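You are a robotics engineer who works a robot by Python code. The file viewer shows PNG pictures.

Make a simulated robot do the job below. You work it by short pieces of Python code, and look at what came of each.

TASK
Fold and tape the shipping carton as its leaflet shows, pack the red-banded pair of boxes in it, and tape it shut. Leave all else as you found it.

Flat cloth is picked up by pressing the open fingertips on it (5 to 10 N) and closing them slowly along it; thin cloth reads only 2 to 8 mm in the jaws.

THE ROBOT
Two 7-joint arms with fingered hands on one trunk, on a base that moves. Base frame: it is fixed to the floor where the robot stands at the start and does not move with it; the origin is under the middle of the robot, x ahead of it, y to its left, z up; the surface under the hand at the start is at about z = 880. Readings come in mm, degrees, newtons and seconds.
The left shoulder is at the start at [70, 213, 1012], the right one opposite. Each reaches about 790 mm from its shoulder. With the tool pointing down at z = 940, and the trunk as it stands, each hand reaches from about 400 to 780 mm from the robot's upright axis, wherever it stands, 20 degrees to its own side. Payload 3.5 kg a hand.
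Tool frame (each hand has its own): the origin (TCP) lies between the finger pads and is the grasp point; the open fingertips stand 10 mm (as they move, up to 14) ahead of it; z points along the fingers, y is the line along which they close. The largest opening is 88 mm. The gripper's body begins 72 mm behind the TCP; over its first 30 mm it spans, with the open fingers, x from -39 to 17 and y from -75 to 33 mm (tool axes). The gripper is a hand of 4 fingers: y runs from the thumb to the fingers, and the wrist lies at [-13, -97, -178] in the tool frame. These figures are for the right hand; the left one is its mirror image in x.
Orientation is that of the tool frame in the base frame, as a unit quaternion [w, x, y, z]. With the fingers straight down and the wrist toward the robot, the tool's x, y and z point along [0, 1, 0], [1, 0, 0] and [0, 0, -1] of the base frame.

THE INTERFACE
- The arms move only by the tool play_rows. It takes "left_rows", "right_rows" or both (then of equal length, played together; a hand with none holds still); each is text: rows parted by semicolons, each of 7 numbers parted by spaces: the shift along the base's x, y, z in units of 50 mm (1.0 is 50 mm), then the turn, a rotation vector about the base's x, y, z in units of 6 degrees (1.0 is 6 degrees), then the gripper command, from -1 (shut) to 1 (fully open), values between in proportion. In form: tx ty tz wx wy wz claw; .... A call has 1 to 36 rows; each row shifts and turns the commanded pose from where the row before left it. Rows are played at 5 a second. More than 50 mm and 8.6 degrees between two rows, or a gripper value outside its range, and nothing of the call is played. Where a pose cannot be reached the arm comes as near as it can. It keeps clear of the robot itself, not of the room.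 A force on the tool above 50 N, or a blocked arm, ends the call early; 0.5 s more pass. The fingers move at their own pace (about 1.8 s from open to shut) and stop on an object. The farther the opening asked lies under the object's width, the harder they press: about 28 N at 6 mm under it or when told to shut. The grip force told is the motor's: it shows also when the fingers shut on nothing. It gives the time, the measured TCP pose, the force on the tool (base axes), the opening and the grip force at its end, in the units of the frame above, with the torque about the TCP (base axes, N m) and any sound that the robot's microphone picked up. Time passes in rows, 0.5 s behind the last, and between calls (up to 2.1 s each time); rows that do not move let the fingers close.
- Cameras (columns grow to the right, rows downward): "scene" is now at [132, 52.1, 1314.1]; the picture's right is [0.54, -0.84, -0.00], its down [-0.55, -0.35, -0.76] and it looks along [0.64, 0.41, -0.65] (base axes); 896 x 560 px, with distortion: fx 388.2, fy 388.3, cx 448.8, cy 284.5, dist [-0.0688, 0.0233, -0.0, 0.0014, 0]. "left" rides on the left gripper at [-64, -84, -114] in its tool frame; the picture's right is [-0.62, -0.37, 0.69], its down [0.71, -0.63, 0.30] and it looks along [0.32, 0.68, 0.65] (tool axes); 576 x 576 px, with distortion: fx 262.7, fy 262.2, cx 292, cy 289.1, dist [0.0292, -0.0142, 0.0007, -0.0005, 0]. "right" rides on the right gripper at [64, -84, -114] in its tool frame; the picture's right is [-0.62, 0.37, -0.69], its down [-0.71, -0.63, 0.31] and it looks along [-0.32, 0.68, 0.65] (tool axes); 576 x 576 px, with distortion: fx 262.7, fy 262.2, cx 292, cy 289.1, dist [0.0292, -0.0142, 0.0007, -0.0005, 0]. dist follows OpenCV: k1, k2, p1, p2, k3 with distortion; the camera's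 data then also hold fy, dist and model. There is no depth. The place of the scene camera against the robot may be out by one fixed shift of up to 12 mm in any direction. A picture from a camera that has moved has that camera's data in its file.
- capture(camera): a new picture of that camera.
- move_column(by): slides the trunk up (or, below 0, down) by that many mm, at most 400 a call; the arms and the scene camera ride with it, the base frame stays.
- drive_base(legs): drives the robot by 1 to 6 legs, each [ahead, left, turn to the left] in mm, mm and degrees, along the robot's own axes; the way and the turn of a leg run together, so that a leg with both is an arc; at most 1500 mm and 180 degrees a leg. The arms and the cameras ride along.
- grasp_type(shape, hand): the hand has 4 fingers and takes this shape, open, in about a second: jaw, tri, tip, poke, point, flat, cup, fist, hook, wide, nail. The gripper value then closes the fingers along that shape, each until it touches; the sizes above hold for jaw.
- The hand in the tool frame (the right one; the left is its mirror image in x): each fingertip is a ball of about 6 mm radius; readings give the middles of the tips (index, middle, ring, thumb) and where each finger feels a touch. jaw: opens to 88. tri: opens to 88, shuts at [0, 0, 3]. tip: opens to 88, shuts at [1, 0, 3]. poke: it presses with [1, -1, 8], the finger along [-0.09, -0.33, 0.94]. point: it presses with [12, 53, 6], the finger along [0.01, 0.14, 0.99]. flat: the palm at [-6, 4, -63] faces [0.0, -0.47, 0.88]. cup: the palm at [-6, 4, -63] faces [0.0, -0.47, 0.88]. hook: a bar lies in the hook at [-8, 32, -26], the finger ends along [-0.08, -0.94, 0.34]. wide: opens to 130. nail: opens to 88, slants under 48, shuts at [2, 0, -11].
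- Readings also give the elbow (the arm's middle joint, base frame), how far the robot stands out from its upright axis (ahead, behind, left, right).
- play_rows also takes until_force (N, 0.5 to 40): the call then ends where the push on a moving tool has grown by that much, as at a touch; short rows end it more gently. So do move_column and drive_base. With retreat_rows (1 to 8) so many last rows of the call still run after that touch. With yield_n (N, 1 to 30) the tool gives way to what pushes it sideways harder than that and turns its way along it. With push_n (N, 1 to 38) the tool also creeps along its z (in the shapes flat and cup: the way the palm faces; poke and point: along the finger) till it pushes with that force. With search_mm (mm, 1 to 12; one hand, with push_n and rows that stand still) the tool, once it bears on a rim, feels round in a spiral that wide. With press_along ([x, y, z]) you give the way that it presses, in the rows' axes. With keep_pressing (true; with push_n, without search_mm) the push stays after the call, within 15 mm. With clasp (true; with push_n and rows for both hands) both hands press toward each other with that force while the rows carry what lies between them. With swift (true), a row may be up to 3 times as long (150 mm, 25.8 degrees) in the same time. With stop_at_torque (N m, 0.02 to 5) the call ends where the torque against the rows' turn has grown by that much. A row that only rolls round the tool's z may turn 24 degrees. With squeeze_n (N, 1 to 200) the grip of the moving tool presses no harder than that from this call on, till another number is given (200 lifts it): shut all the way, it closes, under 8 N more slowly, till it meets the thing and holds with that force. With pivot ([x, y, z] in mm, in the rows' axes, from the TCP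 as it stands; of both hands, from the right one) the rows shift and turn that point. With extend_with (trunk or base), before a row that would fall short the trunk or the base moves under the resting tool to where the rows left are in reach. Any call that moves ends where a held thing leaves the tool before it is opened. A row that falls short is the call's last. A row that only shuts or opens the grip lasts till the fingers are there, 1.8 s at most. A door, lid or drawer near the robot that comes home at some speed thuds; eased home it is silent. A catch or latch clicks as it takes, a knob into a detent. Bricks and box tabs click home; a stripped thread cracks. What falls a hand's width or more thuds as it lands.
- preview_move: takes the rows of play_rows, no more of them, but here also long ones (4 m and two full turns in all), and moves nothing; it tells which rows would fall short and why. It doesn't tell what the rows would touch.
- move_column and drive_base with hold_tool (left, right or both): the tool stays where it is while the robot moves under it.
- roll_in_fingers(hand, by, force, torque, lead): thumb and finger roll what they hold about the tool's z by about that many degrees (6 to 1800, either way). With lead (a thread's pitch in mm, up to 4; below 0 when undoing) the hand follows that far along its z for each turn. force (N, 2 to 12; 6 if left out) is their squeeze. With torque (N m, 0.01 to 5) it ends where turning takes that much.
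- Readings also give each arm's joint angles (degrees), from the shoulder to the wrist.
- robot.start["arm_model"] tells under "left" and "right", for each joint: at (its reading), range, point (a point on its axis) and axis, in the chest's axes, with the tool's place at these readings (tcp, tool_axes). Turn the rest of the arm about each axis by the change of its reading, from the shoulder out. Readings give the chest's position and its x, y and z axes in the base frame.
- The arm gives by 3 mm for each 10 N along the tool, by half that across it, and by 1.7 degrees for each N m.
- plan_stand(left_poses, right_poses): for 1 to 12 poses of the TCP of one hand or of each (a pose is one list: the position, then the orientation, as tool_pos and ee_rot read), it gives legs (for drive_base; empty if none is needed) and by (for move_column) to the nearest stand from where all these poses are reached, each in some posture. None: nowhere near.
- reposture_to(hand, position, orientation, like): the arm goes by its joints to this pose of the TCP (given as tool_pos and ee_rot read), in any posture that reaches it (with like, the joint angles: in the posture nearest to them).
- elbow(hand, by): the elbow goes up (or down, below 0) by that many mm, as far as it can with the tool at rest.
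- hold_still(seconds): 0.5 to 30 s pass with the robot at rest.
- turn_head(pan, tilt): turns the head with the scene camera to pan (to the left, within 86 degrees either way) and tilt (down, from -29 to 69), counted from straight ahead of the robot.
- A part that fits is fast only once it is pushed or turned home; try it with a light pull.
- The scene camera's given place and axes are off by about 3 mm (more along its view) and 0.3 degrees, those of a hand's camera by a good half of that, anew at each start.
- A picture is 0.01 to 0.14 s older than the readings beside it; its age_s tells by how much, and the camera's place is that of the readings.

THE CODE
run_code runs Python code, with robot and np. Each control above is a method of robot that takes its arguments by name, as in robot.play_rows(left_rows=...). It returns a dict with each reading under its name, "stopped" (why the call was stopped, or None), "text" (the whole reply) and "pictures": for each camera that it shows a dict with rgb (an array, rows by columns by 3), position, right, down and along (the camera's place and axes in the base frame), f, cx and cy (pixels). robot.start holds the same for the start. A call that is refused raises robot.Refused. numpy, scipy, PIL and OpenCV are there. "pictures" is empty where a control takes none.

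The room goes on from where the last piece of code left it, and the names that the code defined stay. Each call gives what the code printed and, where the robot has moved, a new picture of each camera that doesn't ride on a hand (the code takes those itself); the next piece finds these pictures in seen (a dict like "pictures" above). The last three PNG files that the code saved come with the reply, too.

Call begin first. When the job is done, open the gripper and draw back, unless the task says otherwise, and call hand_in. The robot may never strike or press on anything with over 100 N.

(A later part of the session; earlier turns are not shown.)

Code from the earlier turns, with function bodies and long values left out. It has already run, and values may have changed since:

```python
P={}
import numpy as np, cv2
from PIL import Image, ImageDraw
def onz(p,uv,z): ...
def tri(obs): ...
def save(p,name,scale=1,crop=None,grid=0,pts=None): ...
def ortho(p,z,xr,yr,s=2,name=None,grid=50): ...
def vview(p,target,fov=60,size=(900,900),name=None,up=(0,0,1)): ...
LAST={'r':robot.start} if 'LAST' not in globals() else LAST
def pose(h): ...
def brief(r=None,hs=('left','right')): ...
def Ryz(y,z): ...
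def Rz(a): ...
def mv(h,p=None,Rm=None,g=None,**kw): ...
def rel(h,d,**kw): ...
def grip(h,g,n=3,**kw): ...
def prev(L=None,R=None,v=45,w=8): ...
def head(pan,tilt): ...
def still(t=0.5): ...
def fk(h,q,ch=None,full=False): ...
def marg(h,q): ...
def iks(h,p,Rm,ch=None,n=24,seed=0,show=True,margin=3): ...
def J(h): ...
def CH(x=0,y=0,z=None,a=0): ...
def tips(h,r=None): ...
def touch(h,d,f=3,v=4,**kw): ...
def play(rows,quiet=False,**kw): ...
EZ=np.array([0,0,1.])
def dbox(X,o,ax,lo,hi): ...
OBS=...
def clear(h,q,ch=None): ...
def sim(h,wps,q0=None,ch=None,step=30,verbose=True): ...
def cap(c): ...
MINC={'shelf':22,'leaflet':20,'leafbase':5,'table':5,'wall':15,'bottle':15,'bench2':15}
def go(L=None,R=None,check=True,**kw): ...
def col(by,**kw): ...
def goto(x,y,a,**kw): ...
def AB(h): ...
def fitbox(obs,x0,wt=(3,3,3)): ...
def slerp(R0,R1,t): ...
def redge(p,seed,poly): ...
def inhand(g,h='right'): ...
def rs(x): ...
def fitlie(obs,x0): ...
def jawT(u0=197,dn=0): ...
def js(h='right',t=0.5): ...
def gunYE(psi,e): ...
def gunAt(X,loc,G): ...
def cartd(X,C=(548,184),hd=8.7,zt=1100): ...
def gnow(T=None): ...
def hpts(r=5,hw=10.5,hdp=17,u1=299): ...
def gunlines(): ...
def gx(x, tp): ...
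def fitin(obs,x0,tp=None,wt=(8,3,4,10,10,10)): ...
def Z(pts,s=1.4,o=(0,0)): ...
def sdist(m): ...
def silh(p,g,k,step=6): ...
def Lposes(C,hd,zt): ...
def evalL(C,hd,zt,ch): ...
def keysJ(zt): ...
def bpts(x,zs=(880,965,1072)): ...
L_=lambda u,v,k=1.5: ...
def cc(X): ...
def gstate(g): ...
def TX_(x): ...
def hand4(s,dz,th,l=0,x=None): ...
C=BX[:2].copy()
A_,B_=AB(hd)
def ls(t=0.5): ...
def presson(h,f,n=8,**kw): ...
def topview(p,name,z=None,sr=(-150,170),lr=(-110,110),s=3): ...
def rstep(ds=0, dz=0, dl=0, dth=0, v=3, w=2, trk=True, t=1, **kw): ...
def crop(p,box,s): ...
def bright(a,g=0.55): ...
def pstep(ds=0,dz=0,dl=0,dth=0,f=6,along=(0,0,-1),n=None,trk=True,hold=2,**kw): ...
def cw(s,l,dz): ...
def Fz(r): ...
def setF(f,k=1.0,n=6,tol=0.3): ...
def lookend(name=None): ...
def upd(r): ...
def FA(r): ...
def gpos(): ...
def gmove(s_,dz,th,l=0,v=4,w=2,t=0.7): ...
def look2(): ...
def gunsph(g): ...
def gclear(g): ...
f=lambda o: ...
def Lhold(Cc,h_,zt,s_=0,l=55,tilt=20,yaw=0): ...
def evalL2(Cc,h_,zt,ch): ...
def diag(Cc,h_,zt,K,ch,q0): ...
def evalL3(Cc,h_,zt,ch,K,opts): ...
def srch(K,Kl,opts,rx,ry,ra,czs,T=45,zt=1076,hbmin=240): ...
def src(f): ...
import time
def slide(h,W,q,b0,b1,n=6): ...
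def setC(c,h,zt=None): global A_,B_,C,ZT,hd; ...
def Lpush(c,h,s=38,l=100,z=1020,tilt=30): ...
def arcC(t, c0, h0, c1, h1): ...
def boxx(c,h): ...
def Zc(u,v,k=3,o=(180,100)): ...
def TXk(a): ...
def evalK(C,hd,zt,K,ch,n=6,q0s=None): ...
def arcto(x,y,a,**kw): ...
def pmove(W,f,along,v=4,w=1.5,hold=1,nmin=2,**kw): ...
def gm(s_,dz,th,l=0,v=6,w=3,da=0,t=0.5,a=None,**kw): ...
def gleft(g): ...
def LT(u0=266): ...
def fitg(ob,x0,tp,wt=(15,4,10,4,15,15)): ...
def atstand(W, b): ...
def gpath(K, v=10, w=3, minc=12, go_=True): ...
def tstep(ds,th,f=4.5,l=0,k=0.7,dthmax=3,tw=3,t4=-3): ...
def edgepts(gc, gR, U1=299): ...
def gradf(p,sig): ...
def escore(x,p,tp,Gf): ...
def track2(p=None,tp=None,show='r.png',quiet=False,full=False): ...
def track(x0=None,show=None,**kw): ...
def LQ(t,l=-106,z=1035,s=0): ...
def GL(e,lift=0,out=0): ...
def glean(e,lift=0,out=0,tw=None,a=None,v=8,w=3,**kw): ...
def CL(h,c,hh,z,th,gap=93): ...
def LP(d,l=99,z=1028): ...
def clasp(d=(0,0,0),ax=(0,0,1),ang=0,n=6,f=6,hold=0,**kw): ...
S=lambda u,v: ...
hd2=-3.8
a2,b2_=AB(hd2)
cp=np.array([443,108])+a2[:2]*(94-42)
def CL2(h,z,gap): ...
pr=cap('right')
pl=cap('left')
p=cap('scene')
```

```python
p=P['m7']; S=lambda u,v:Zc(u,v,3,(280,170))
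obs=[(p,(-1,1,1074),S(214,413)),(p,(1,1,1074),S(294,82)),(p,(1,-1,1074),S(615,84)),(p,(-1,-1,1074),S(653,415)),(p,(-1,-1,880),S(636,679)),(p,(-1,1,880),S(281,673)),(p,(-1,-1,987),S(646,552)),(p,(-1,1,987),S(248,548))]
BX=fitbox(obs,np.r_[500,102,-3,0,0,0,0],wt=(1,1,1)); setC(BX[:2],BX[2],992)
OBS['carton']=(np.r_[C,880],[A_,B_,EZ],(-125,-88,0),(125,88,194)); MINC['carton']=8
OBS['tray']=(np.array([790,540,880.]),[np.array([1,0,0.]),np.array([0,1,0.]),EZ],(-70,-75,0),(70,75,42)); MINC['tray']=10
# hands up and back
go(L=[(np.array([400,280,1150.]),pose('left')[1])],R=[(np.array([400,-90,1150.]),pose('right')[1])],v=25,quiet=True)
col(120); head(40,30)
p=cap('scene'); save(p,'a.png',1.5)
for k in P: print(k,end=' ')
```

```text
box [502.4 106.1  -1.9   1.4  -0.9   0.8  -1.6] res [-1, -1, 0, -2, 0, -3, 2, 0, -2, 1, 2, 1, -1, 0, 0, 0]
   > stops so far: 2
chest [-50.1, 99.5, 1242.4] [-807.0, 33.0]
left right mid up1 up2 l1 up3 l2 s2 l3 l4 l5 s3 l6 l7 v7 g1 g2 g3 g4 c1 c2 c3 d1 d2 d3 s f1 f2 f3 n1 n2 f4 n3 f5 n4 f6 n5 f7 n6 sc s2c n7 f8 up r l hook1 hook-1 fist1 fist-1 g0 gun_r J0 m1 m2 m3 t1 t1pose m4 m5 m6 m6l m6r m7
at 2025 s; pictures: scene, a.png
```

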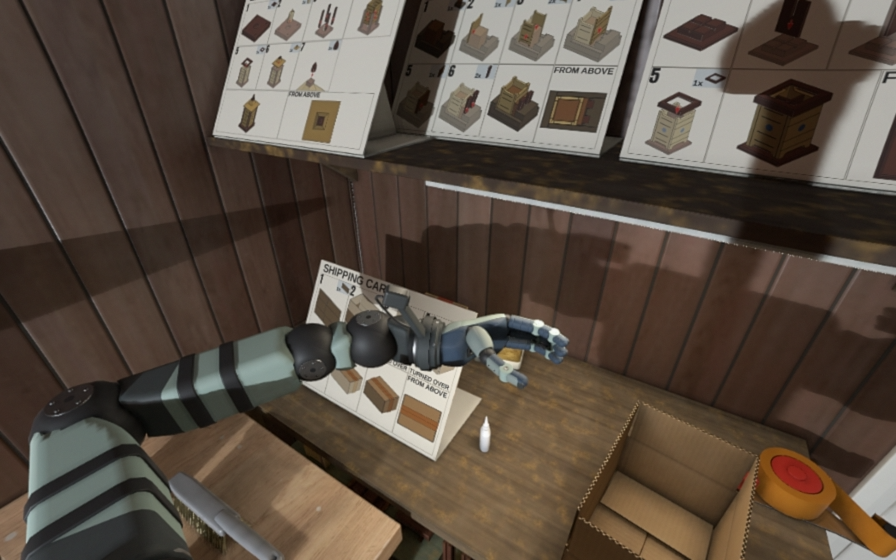

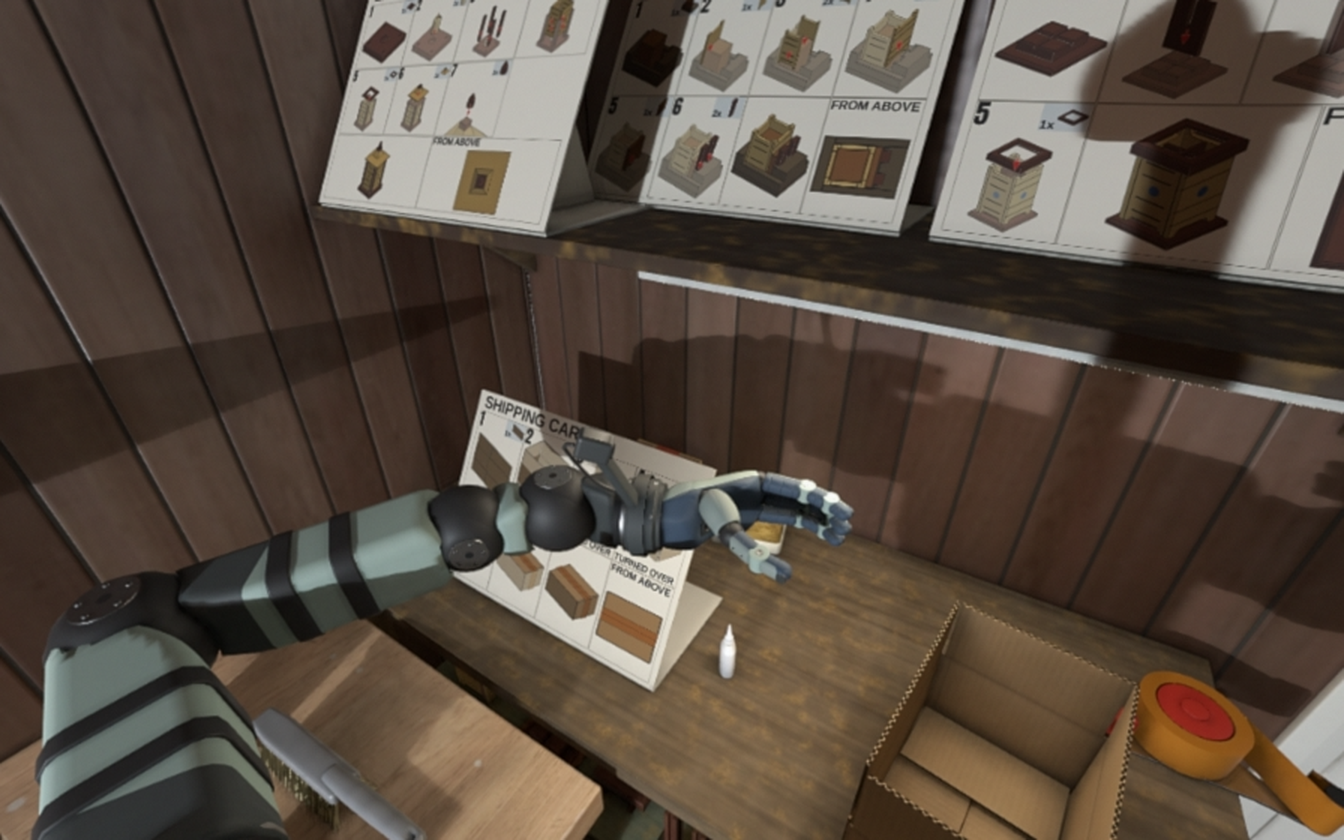

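```python
o,ax,_,_=OBS['leafbase']
OBS['leafback']=(o,ax,(140,0,0),(158,440,270)); MINC['leafback']=15
PM=np.array([731,660,924.]); PH=4.8
def PG(ah,phi,depth=40,dz=0,flip=False):
    a,t=AB(PH); zh=np.array([np.cos(np.radians(ah)),np.sin(np.radians(ah)),0]); z=zh*np.cos(np.radians(phi))-EZ*np.sin(np.radians(phi)); y=Rz(-90)@zh
    return PM+t*depth+EZ*dz,Ryz(-y if flip else y,z)
res_=[]; t0=time.time(); rng=np.random.RandomState(0)
while time.time()-t0<50:
    b=(rng.uniform(70,90),rng.uniform(60,135),rng.uniform(50,125)); cz=rng.choice([1020,1080,1140,1200,1260]); ah=rng.choice([95,100,105,110]); phi=rng.choice([20,28,36])
    ch=CH(b[0],b[1],cz,b[2]); W=PG(ah,phi)
    for q in iks('right',*W,ch,n=4,show=False)[:3]:
        cl=clear('right',q,ch); k=min(cl,key=cl.get); res_.append((min(marg('right',q),cl[k]),np.round(b),cz,ah,phi,round(marg('right',q)),k,round(cl[k]),np.round(q).astype(int).tolist()))
res_.sort(key=lambda x:-x[0]); print(len(res_))
for r_ in res_[:14]: print(r_[1:])
```

```text
453
(array([ 77., 114., 101.]), np.int64(1260), np.int64(110), np.int64(36), 38, 'tray', 16, [65, 73, 41, 40, -26, 4, 26])
(array([ 82., 113.,  98.]), np.int64(1260), np.int64(110), np.int64(36), 40, 'tray', 16, [66, 70, 48, 42, -22, 3, 19])
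(array([ 83.,  75., 114.]), np.int64(1200), np.int64(110), np.int64(36), 45, 'tray', 16, [89, 93, 30, 47, -19, -3, 17])
(array([76., 78., 89.]), np.int64(1200), np.int64(110), np.int64(36), 30, 'leafback', 15, [80, 54, 41, 32, -11, -5, 21])
(array([ 89., 131., 110.]), np.int64(1080), np.int64(110), np.int64(36), 32, 'carton', 15, [77, 115, 86, 76, 15, 0, -13])
(array([76., 78., 89.]), np.int64(1200), np.int64(110), np.int64(36), 31, 'leafback', 12, [73, 57, 67, 33, -2, -7, 1])
(array([ 83.,  75., 114.]), np.int64(1200), np.int64(110), np.int64(36), 43, 'leafback', 11, [125, 104, 26, 49, -1, -6, -13])
(array([ 89., 131., 110.]), np.int64(1080), np.int64(110), np.int64(36), 31, 'carton', 11, [105, 116, 80, 75, 30, 5, -29])
(array([ 77., 130.,  91.]), np.int64(1140), np.int64(105), np.int64(36), 65, 'carton', 11, [87, 82, 71, 69, 10, 11, -9])
(array([ 77., 130.,  91.]), np.int64(1140), np.int64(105), np.int64(36), 62, 'leafback', 11, [108, 80, 45, 69, 7, 10, -3])
(array([ 85.,  60., 102.]), np.int64(1140), np.int64(110), np.int64(36), 51, 'carton', 9, [106, 83, 41, 53, 3, -2, -1])
(array([ 72., 133.,  99.]), np.int64(1200), np.int64(105), np.int64(36), 48, 'leafback', 8, [122, 83, 5, 64, -12, 9, 10])
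(array([ 72., 133.,  99.]), np.int64(1200), np.int64(105), np.int64(36), 59, 'leafback', 8, [82, 88, 57, 64, -6, 8, 0])
(array([ 88.,  72., 100.]), np.int64(1140), np.int64(105), np.int64(36), 59, 'leafback', 7, [107, 83, 44, 61, 7, 8, -2])
at 2025 s; pictures: none, as the robot has not moved
```

```python
go(L=[(np.array([330,250,1290.]),pose('left')[1])],R=[(np.array([340,-90,1260.]),pose('right')[1])],v=25,quiet=True); brief()
b0=np.array(LAST['r']['robot x, y, heading']); cz=LAST['r']['chest position'][2]; B5=np.array([72,118,88.])
for t in np.linspace(0,1,7):
    b=b0+(B5-b0)*t; ch=CH(b[0],b[1],cz,b[2]); print([{k:round(v) for k,v in clear(h,J(h),ch).items() if v<70} for h in ('left','right')],np.round(fk('left',J('left'),ch)[0]),np.round(fk('right',J('right'),ch)[0]))
```

```text
L pos [ 330.2  247.5 1290.2] y [0.99, -0.12, 0.0] z [-0.12, -0.99, -0.0] F [0.7, -0.4, 0.3] T [-0.02, -0.01, 0.01] w 66.6 g 0.1 J [123, 101, 72, 138, 11, -20, 7]
 R pos [ 341.6  -92.  1259.7] y [1.0, -0.01, -0.0] z [0.01, 1.0, 0.0] F [-0.9, -1.0, 0.6] T [0.03, 0.02, -0.03] w 65.9 g 0.1 J [123, 100, 63, 136, 7, -17, 0]
[{}, {}] [ 329.  248. 1292.] [ 337.  -92. 1260.]
[{}, {}] [ 297.  344. 1292.] [ 395.   18. 1260.]
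[{}, {}] [ 244.  424. 1292.] [ 422.  135. 1260.]
[{}, {}] [ 173.  482. 1292.] [ 421.  249. 1260.]
[{}, {}] [  90.  514. 1292.] [ 390.  354. 1260.]
[{}, {}] [   4.  519. 1292.] [ 335.  442. 1260.]
[{}, {}] [ -79.  495. 1292.] [ 261.  508. 1260.]
at 2026 s; pictures: scene
```

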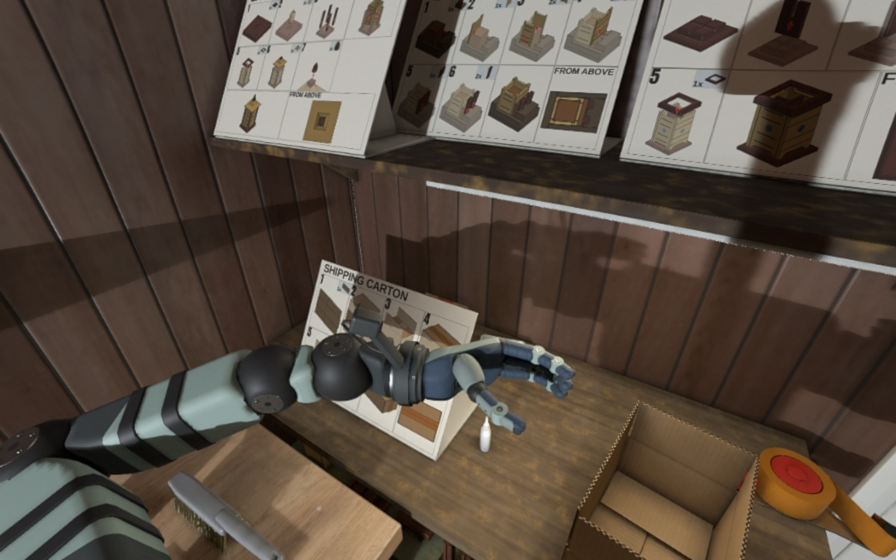

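```python
goto(50,95,88); goto(72,118,88); brief(); print(LAST['r']['right_elbow'],LAST['r']['stands out'])
head(-40,42)
p=cap('scene'); P['q1']=p; save(p,'a.png',1.5)
WV=(np.array([690,470,1120.]),PG(100,30)[1])
sim('right',[(np.array([430,420,1250.]),slerp(pose('right')[1],WV[1],0.55)),(np.array([620,400,1200.]),WV[1]),WV])
```

```text
> stops so far: 2
base [54.4, 92.4, 87.0] None
   > stops so far: 2
base [68.0, 118.4, 87.9] None
 L pos [ -84.7  499.  1290.7] y [0.11, 0.99, 0.01] z [0.99, -0.11, 0.0] F [0.1, -0.1, 1.7] T [0.0, -0.01, -0.02] w 66.6 g 0.0 J [123, 101, 72, 138, 11, -20, 7]
 R pos [ 255.6  510.8 1259.8] y [0.01, 1.0, -0.0] z [-1.0, 0.01, 0.0] F [0.5, -1.0, -0.2] T [0.03, -0.02, -0.01] w 65.9 g 0.0 J [123, 100, 63, 136, 7, -17, 0]
[579.2, 154.9, 1216.4] [461.0, 265.0, 576.0, 576.0]
 sim right: err 19 margin 2 q [118, 128, 79, 115, 39, 21, -22] elb [ 529.   31. 1163.] {'shelf': 30, 'carton': -45}
at 2035 s; pictures: scene, a.png
```

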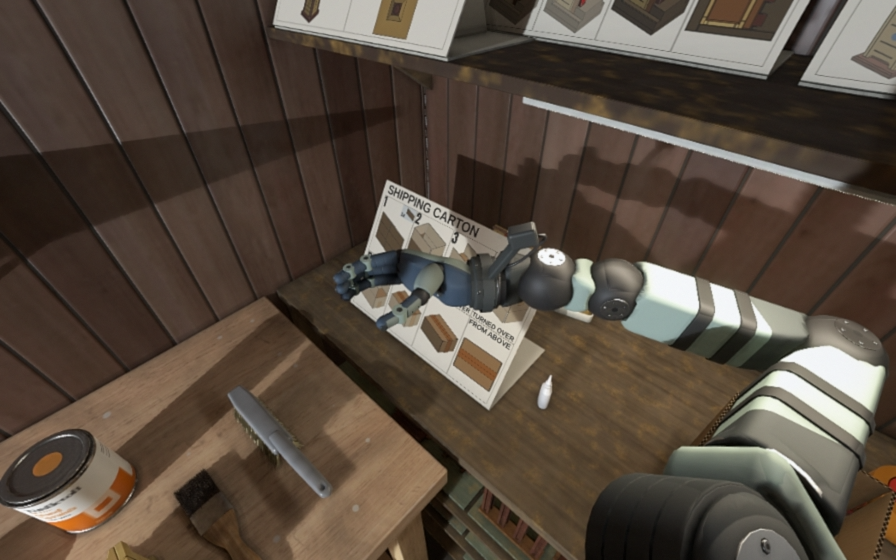

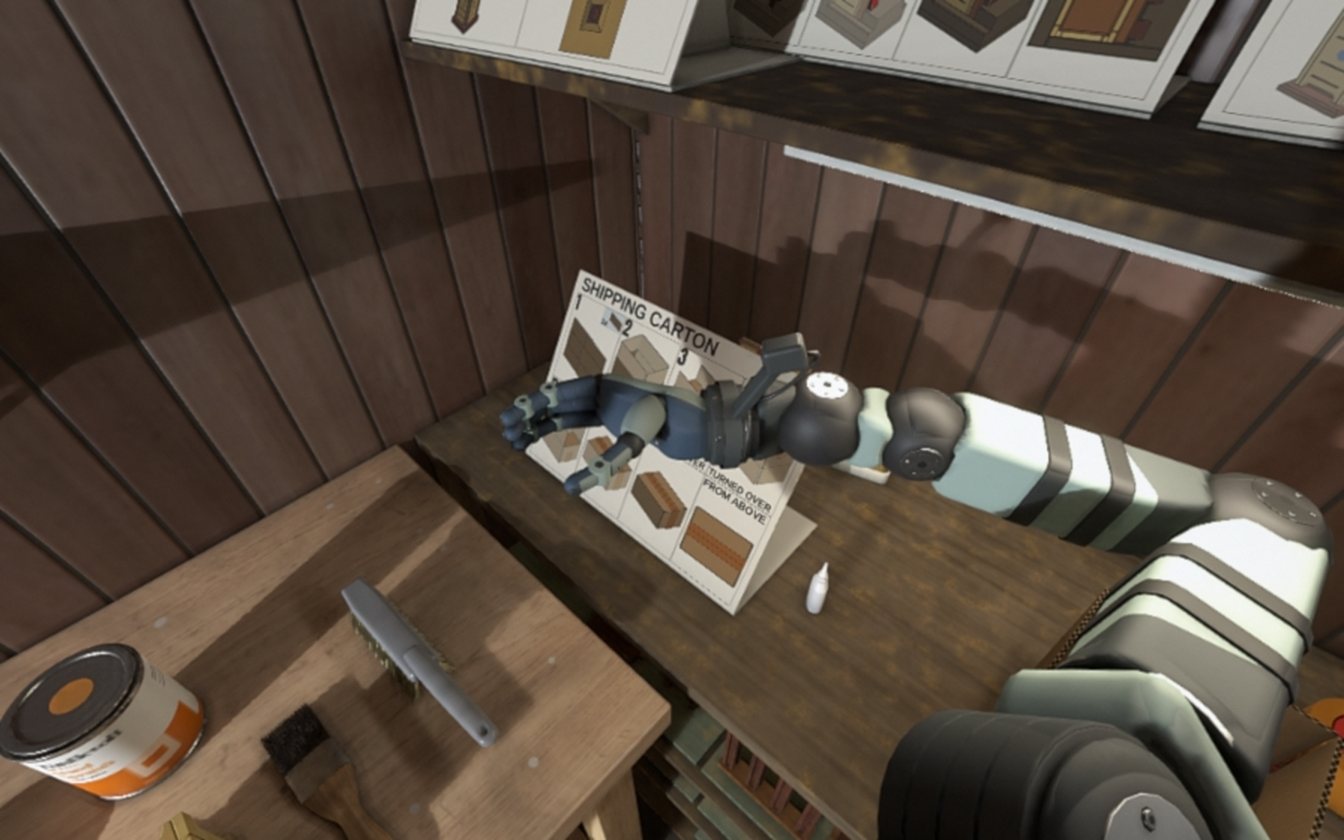

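```python
def HR(ah,phi): return PG(ah,phi)[1]
wps=[(np.array([420,570,1255.]),HR(160,0)),(np.array([600,580,1250.]),HR(135,0)),(np.array([715,590,1215.]),HR(125,12)),(np.array([725,590,1150.]),HR(125,28))]
q=J('right')
for w in wps: q,*_=sim('right',[w],q)
prev(R=wps)
```

```text
sim right: err 0 margin 11 q [119, 106, 69, 116, 12, -23, -4] elb [ 575.  127. 1208.] {'shelf': 53}
 sim right: err 0 margin 30 q [115, 110, 75, 99, 13, -19, -7] elb [ 570.  107. 1205.] {'shelf': 54, 'leaflet': 50, 'leafback': 56}
 sim right: err 0 margin 39 q [109, 101, 80, 76, 21, -23, -18] elb [ 579.  144. 1229.] {'shelf': 60}
 sim right: err 0 margin 47 q [104, 97, 81, 72, 30, -19, -30] elb [ 581.  160. 1236.] {}
every row is in reach
right fingertips at the last pose, as now bent (base frame): [[753.0, 617.0, 1151.0], [756.0, 612.0, 1138.0], [762.0, 604.0, 1128.0], [690.0, 570.0, 1147.0]]
at 2035 s; pictures: scene
```

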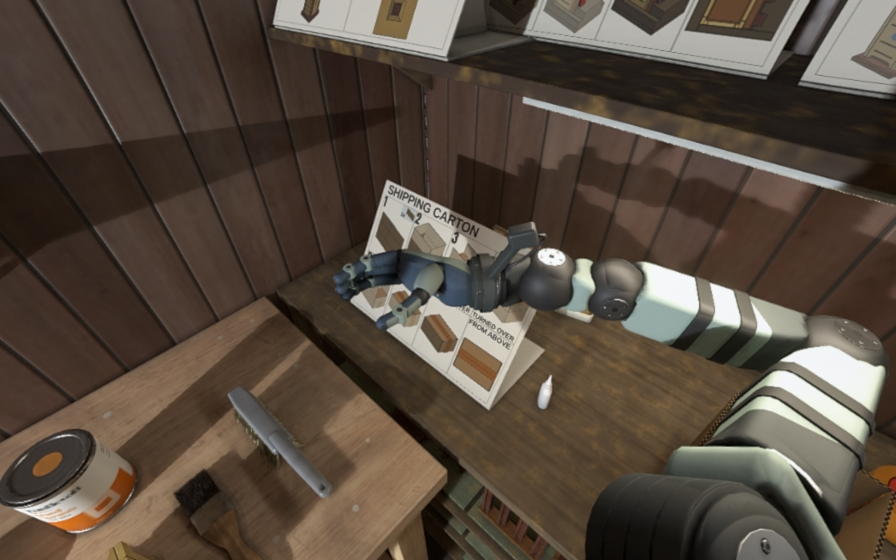

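```python
def st(h,w,v=18,ww=4,**kw):
    r=go(**{h[0].upper():[w]},v=v,w=ww,quiet=True,**kw); r=LAST['r']
    print(' ',np.round(r[h+'_tool_pos']),'elb',np.round(r[h+'_elbow']),'F',r[h+'_contact_force'],{k:round(v_) for k,v_ in clear(h,J(h)).items() if v_<50},np.round(J(h)).astype(int).tolist(),r['stopped']); return r
for i,w in enumerate(wps):
    st('right',w)
    if i>=2: P['w%d'%i]=cap('right')
save(P['w3'],'b.png',1.6)
p=cap('scene'); P['q2']=p; save(p,'a.png',3,crop=(420,180,760,460))
```

```text
[ 421.  568. 1252.] elb [ 572.  124. 1200.] F [-0.1, 0.4, -0.5] {} [123, 107, 67, 117, 14, -23, -5] None
  [ 597.  583. 1250.] elb [ 568.  108. 1192.] F [0.8, -0.6, -0.7] {} [123, 110, 71, 99, 16, -18, -9] None
  [ 716.  588. 1215.] elb [ 575.  143. 1220.] F [0.2, 0.5, 0.8] {} [117, 102, 75, 76, 24, -22, -20] None
  [ 727.  592. 1149.] elb [ 580.  160. 1234.] F [-1.4, 1.0, 0.9] {} [112, 98, 76, 71, 32, -19, -32] None
at 2044 s; pictures: scene, b.png, a.png
```

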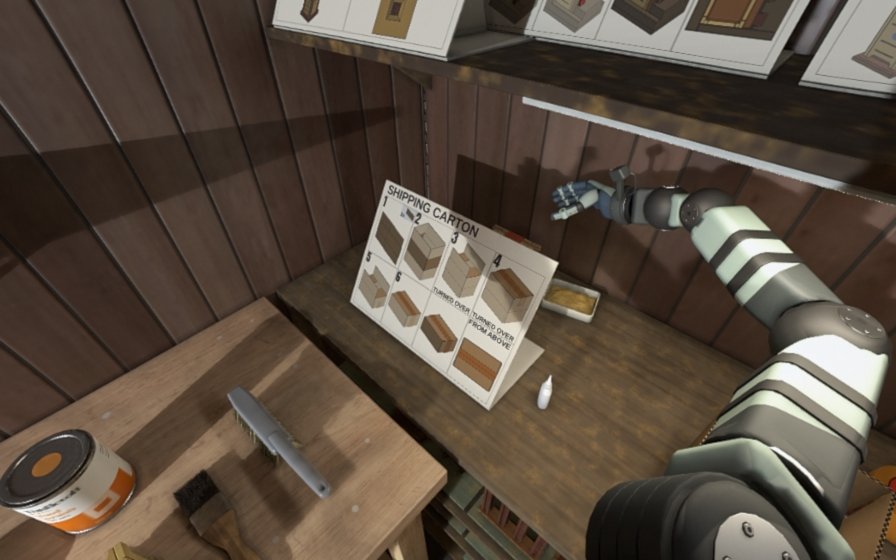

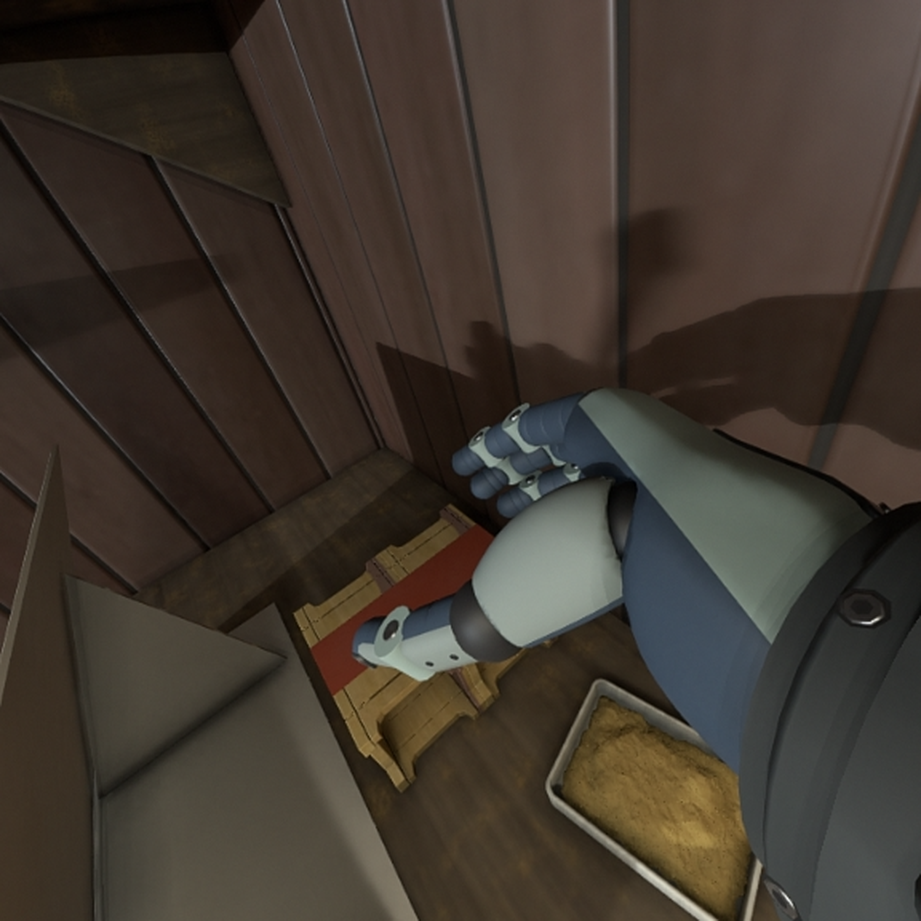

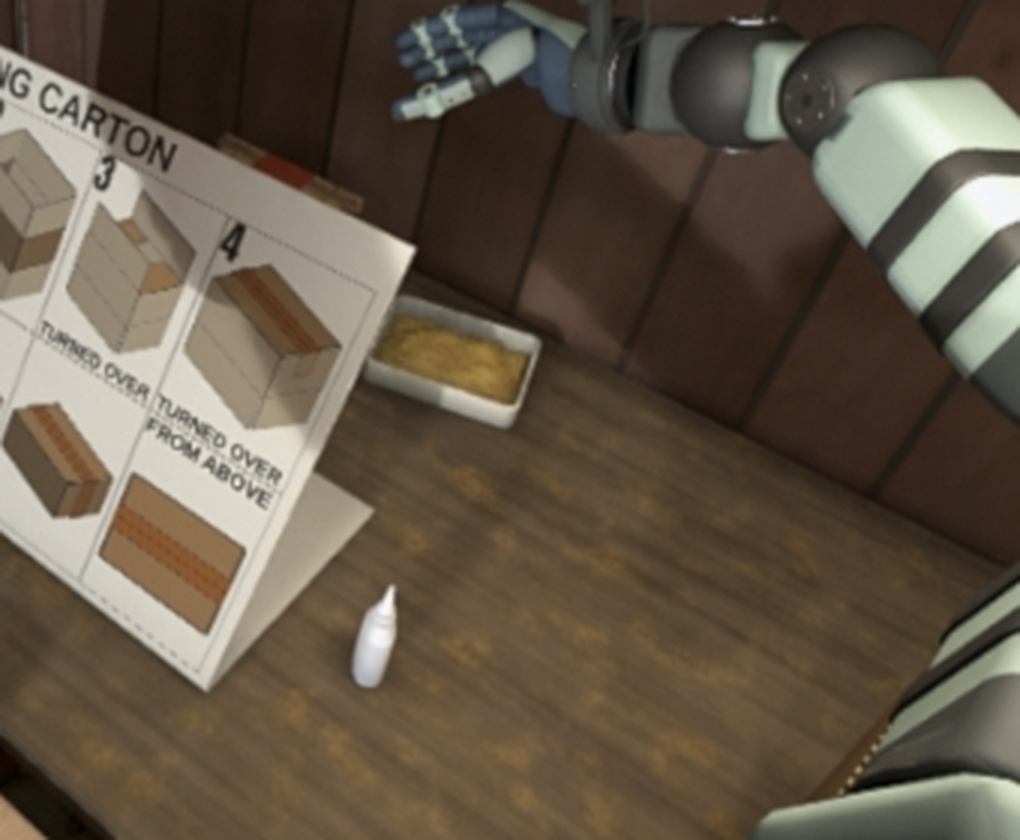

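```python
del OBS['leafback']
OBS['gusset']=(o,ax,(0,205,0),(165,235,200)); MINC['gusset']=12
wps=[(np.array([745,540,1090.]),HR(122,45)),(np.array([745,520,1000.]),HR(122,55))]
q=J('right')
for w in wps: q,*_=sim('right',[w],q)
for i,w in enumerate(wps):
    st('right',w); P['x%d'%i]=cap('right')
Image.fromarray(bright(vview(P['x0'],[731,700,925],fov=50),0.75)).save('a.png') if False else None
save(P['x0'],'a.png',1.6); save(P['x1'],'b.png',1.6)
```

```text
sim right: err 0 margin 42 q [108, 102, 80, 75, 42, -8, -43] elb [ 579.  142. 1228.] {}
 sim right: err 0 margin 44 q [103, 102, 68, 77, 31, -4, -44] elb [ 578.  140. 1224.] {'leaflet': 65}
  [ 743.  540. 1093.] elb [ 578.  138. 1228.] F [0.8, 0.9, -0.4] {} [109, 102, 80, 76, 43, -8, -43] None
  [744. 517. 998.] elb [ 576.  140. 1222.] F [0.3, -0.4, 0.5] {} [104, 102, 67, 77, 32, -4, -45] None
at 2047 s; pictures: scene, a.png, b.png
```

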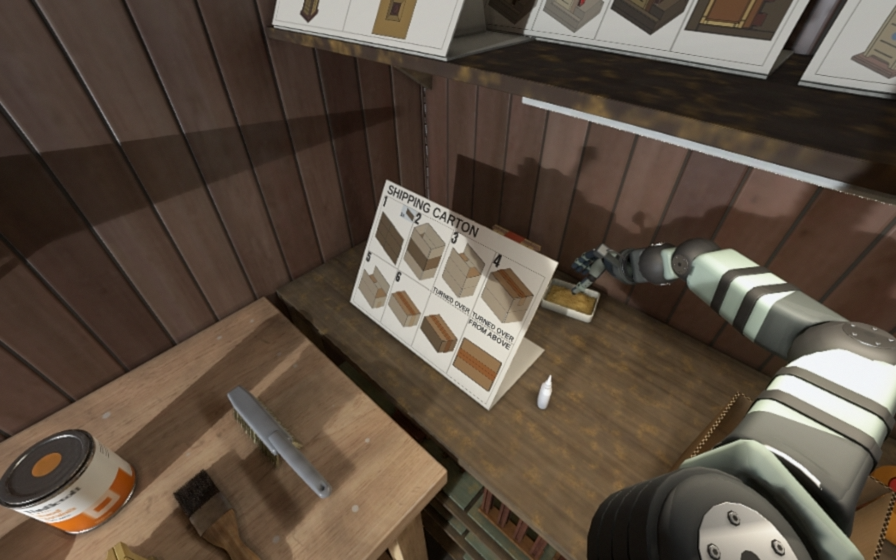

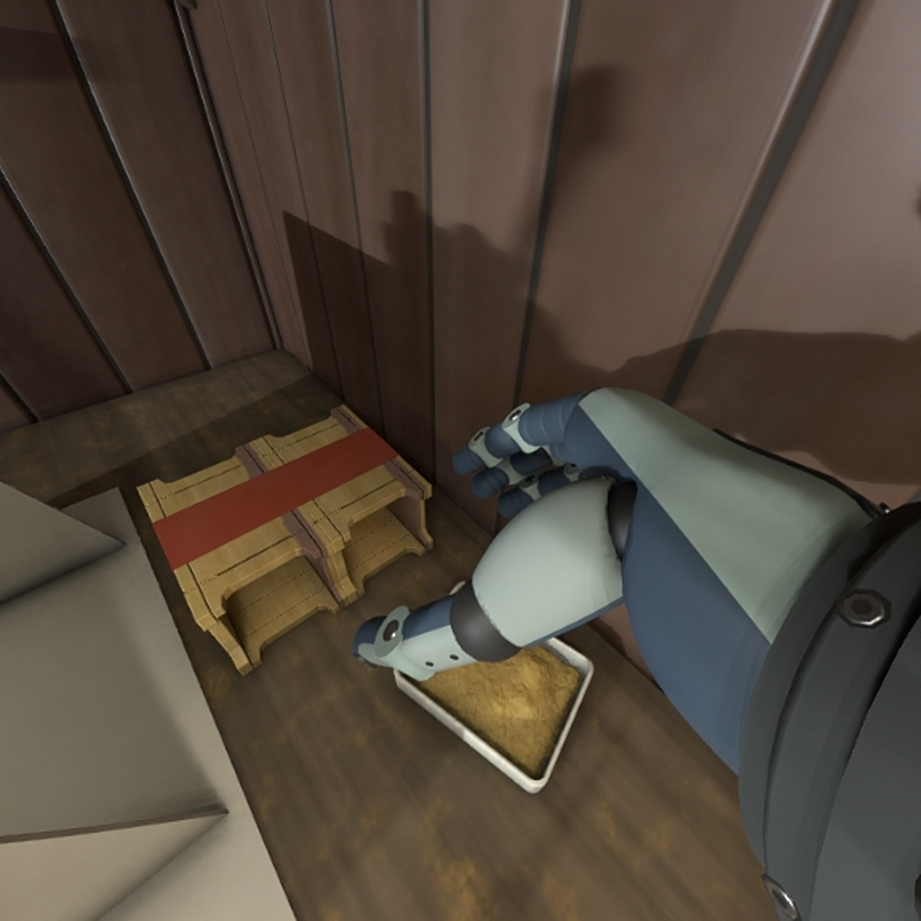

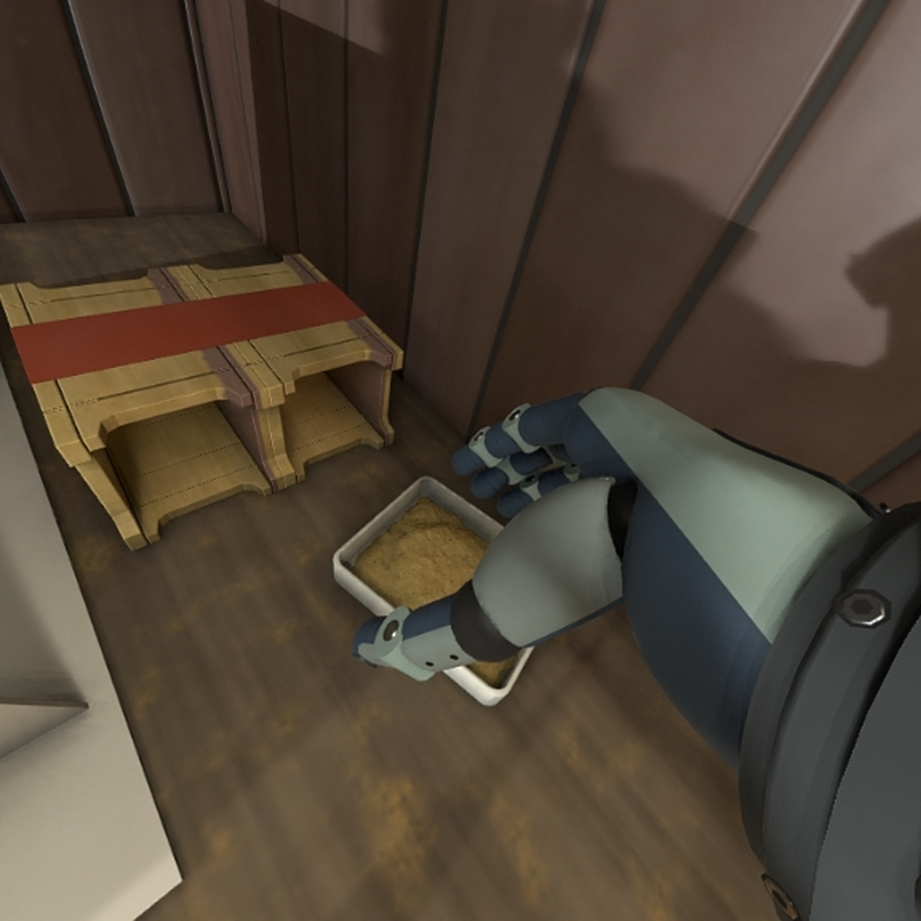

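```python
a_,b_=P['x0'],P['x1']; Lk=lambda u,v:L_(u,v,1.6)
pts={'nmb':((243,675),(131,551)),'fmb':((433,548),(394,443)),'nmt':((203,630),(70,466)),'fmt':((431,487),(403,350)),'fbt':((344,405),(300,254)),'gus':((226,812),(88,706)),'tray3':((536,792),(491,704)),'mid_b':((342,606),(276,491)),'mid_t':((327,556),(262,406))}
TP={}
for k,(u0,u1) in pts.items():
    X,e=tri([(a_,Lk(*u0)),(b_,Lk(*u1))]); TP[k]=X; print(k,np.round(X,1),e,np.round(onz(b_,Lk(*u1),880),1) if k[-1]=='b' or k=='gus' else '')
zt_=(TP['nmt'][2]+TP['fmt'][2])/2
print('nbt',np.round(onz(a_,Lk(138,487),zt_)),'fbt',np.round(onz(a_,Lk(344,405),zt_)),'gus2',np.round(onz(a_,Lk(124,545),883)),'plate',np.round(onz(b_,Lk(183,880),882)),np.round(onz(a_,Lk(120,488),882)))
zz=TP['tray3'][2]; print([np.round(onz(b_,Lk(*u),zz)) for u in ((334,553),(424,479),(491,704))],np.round(onz(a_,Lk(592,668),zz)))
vview(b_,[731,690,925],fov=55,name='a.png')
ortho(a_,zt_,(620,860),(620,840),s=4,name='b.png',grid=20)
```

```text
nmb [637.7 651.6 877.1] [1.1, 1.1] [637.1 649.4 880. ]
fmb [814.2 664.2 881.6] [0.3, 0.3] [814.8 665.8 880. ]
nmt [637.2 651.5 952.8] [0.7, 0.7] 
fmt [809.1 658.8 974.7] [0.9, 0.9] 
fbt [800.2 803.1 969. ] [1.3, 1.3] 
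gus [607.7 576.2 876.5] [0.4, 0.4] [608.3 574.6 880. ]
tray3 [769.4 471.5 876.8] [0.3, 0.3] 
mid_b [721.1 665.  870. ] [0.2, 0.2] [719.3 657.4 880. ]
mid_t [720.1 655.3 958.8] [0.3, 0.3] 
nbt [627. 793. 964.] fbt [804. 809. 964.] gus2 [586. 824. 883.] plate [627. 491. 882.] [592. 907. 882.]
[array([734., 597., 877.]), array([819., 625., 877.]), array([769., 472., 877.])] [858. 502. 877.]
at 2047 s; pictures: a.png, b.png
```

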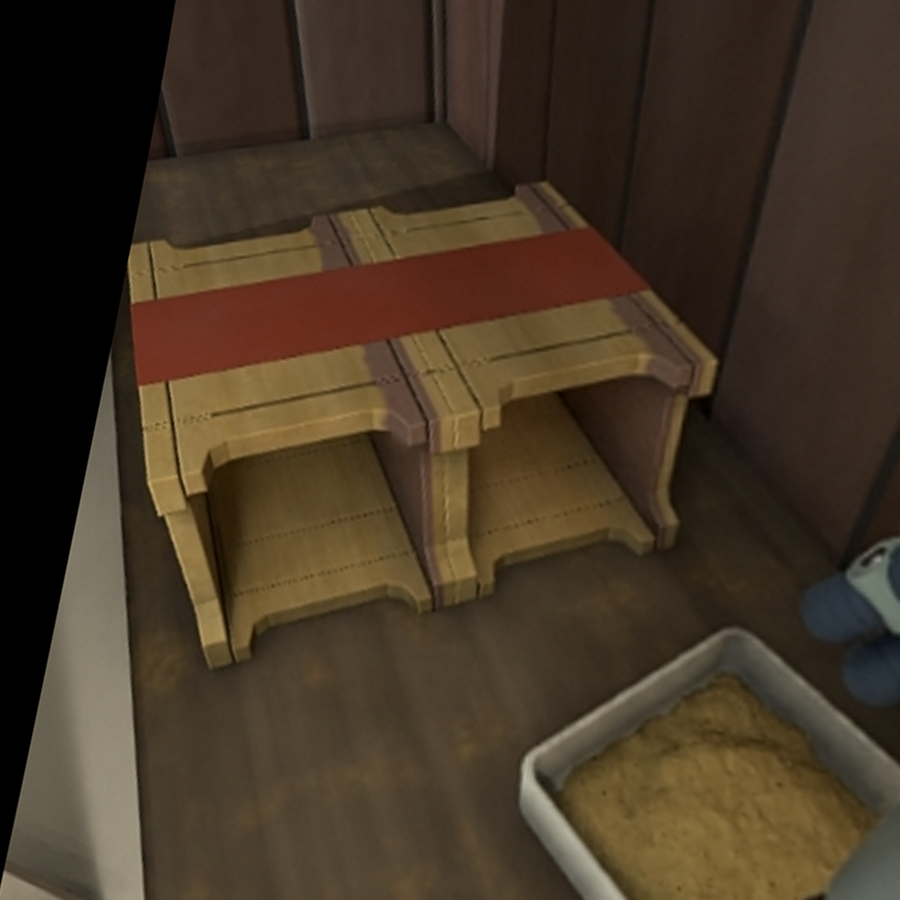

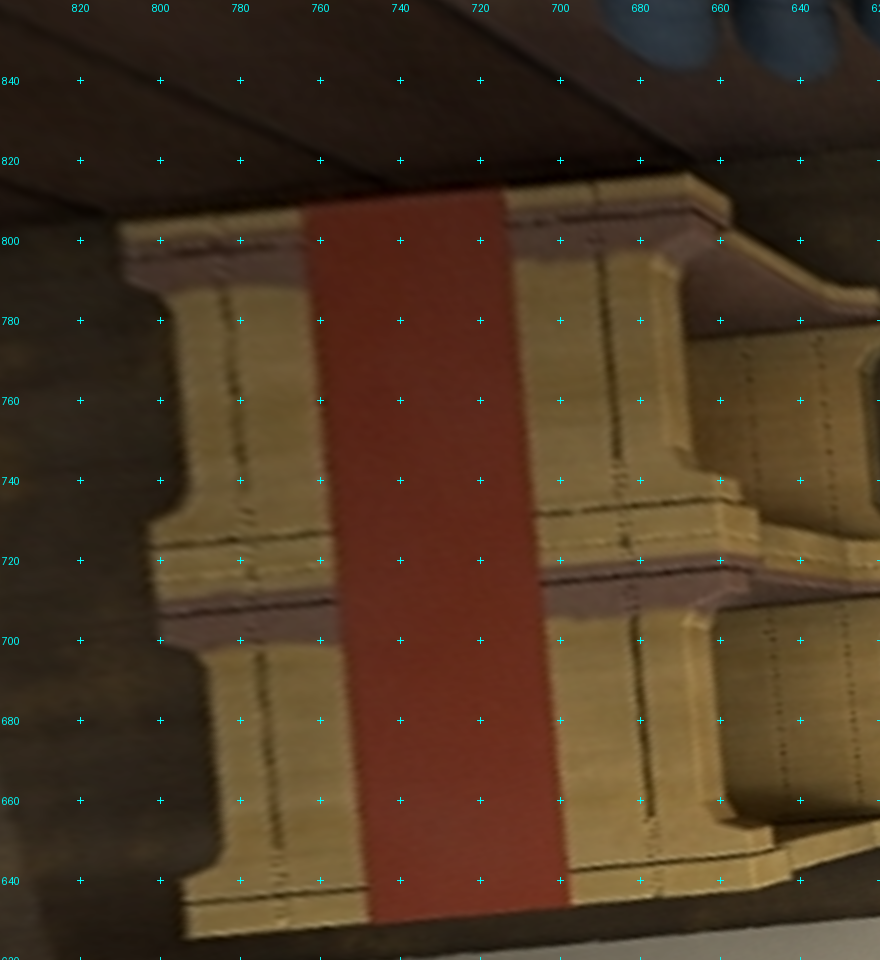

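```python
for uu in (((537,783),(492,693)),((592,668),(530,648))):
    print(tri([(a_,Lk(*uu[0])),(b_,Lk(*uu[1]))]))
print(np.round(onz(b_,Lk(338,581),880)), [np.round(onz(b_,Lk(334,553),z)) for z in (895,905,915)])
OBS['gusset']=(o,ax,(0,72,0),(165,86,150))
ta=np.radians(15.7); OBS['tray']=(np.array([795,549,880.]),[np.array([np.cos(ta),np.sin(ta),0]),np.array([-np.sin(ta),np.cos(ta),0]),EZ],(-50,-70,0),(50,70,32))
PM=np.array([726,657.6,923.]); PH=5.0
Wg=PG(95,22,depth=45); Wp=(Wg[0]-Wg[1][:,2]*72,Wg[1]); Wh=(Wp[0]+EZ*45-AB(PH)[1]*20,Wg[1])
q=J('right')
for w in (Wh,Wp,Wg,(Wg[0]+EZ*55,Wg[1])): q,*_=sim('right',[w],q)
prev(R=[Wh,Wp,Wg])
bc=np.array([[x_,y_,z_] for x_ in (-39,17) for y_ in (-75,33) for z_ in (-72,-102)]); X=Wg[0]+bc@Wg[1].T; print(np.round(dbox(X,*OBS['tray'])),np.round(X[:,2]))
```

```text
(array([772.6, 475. , 878.7]), [0.7, 0.7])
(array([846.9, 494.4, 850.4]), [23.9, 23.9])
[728. 577. 880.] [array([730., 588., 895.]), array([728., 582., 905.]), array([726., 577., 915.])]
 sim right: err 0 margin 45 q [101, 85, 35, 80, -20, 26, 4] elb [ 579.  217. 1227.] {'leaflet': 47, 'bottle': 68, 'carton': 67, 'gusset': 69}
 sim right: err 0 margin 57 q [88, 72, 31, 68, -27, 29, 19] elb [ 564.  275. 1214.] {'leaflet': 58, 'leafbase': 68, 'table': 63, 'bottle': 49, 'tray': 32, 'gusset': 33}
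 sim right: err 0 margin 44 q [74, 56, 37, 46, -19, 26, 35] elb [ 525.  339. 1172.] {'leaflet': 33, 'leafbase': 43, 'table': 36, 'bottle': 34, 'tray': 8, 'gusset': 12}
 sim right: err 0 margin 52 q [90, 63, 35, 60, -16, 26, 26] elb [ 547.  317. 1218.] {'leaflet': 26, 'leafbase': 69, 'table': 63, 'bottle': 49, 'tray': 33, 'gusset': 12}
every row is in reach
right fingertips at the last pose, as now bent (base frame): [[762.0, 713.0, 927.0], [762.0, 709.0, 914.0], [763.0, 700.0, 903.0], [684.0, 705.0, 923.0]]
[74. 74. 12. 13. 98. 98. 63. 65.] [914. 925. 914. 925. 966. 977. 966. 977.]
at 2047 s; pictures: scene
```

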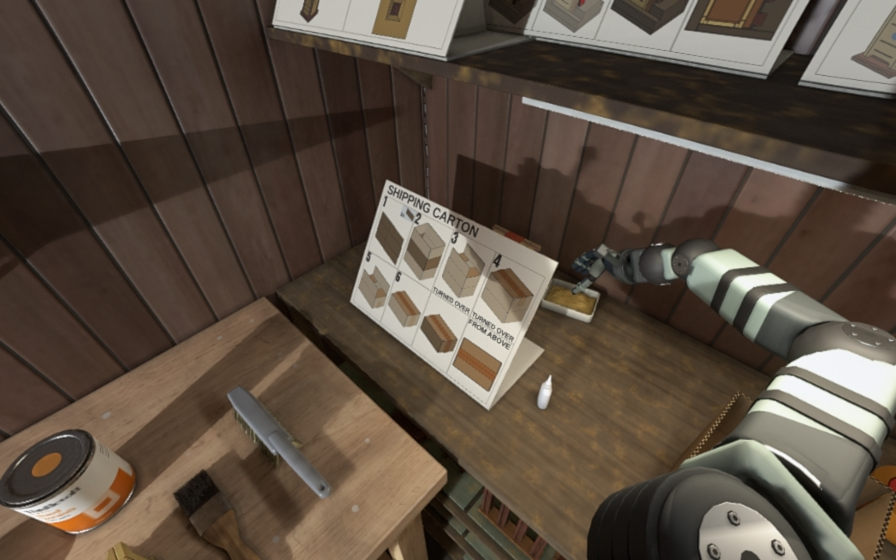

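```python
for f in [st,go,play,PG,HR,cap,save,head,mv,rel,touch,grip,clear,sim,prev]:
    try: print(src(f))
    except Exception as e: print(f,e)
print(pose('right'),pose('left'))
print(Wh,Wp,Wg)
```

```text
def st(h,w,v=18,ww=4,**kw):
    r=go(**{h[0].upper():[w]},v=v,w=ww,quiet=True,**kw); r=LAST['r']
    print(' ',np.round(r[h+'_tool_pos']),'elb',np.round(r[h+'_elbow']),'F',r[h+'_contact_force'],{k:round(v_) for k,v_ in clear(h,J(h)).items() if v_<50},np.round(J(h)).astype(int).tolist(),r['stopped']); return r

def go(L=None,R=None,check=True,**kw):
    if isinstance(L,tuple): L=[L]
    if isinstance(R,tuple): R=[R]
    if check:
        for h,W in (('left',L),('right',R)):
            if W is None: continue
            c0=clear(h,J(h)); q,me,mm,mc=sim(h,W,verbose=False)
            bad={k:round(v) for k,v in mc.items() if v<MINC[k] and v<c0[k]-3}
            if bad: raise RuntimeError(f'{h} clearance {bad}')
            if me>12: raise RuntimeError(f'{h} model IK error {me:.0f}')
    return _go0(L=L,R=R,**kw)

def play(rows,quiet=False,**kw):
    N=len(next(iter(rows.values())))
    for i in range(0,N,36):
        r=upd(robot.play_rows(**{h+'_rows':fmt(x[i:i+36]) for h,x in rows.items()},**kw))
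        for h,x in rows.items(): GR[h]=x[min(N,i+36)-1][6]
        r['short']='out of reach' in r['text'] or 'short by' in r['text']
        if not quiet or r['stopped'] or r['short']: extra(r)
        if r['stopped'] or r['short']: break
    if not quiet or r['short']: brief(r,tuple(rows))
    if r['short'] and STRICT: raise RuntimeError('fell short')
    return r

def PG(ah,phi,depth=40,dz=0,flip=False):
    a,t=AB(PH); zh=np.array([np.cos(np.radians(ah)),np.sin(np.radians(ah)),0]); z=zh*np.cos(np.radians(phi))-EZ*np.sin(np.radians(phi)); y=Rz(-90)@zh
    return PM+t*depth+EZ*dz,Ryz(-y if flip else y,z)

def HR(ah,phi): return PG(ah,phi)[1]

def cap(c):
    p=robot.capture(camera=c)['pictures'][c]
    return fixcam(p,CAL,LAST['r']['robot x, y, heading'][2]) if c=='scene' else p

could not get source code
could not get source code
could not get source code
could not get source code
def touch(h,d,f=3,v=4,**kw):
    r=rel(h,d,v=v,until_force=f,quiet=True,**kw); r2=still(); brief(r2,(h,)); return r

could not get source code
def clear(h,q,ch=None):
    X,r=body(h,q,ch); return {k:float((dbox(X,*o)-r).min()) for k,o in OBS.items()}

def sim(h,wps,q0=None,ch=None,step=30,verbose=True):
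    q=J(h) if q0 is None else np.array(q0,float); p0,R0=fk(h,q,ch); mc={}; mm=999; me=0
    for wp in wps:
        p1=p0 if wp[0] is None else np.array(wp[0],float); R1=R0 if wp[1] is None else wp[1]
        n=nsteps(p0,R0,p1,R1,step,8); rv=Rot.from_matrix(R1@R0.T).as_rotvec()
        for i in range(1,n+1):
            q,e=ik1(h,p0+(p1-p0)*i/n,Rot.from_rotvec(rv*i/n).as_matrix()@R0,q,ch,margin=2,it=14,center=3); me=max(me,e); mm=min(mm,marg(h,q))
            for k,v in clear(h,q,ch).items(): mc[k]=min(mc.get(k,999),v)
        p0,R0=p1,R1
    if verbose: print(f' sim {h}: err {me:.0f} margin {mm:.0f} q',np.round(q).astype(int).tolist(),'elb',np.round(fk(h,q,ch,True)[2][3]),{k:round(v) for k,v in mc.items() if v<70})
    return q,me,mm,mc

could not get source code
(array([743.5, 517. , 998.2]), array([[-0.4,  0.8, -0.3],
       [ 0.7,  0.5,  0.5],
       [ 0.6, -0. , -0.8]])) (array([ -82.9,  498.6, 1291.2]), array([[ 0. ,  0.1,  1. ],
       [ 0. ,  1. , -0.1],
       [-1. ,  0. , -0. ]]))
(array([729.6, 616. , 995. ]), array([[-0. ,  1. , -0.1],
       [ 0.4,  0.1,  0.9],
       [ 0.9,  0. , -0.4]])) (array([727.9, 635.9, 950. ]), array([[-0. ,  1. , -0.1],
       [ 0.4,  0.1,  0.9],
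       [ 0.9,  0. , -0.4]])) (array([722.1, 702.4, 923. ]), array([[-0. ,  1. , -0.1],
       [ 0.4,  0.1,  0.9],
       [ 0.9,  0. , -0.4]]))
at 2047 s; pictures: none, as the robot has not moved
```

```python
import inspect
ps=cap('scene'); pr=cap('right')
from PIL import Image
Image.fromarray(ps['rgb']).resize((1344,840)).save('/tmp/a.png'); Image.fromarray(pr['rgb']).resize((864,864)).save('/tmp/b.png')
print(OBS.keys(),MINC)
```

```text
dict_keys(['shelf', 'leaflet', 'leafbase', 'table', 'wall', 'bottle', 'bench2', 'bracket', 'carton', 'tray', 'gusset']) {'shelf': 22, 'leaflet': 20, 'leafbase': 5, 'table': 5, 'wall': 15, 'bottle': 15, 'bench2': 15, 'bracket': 15, 'carton': 8, 'tray': 10, 'leafback': 15, 'gusset': 12}
at 2047 s; pictures: a.png, b.png
```

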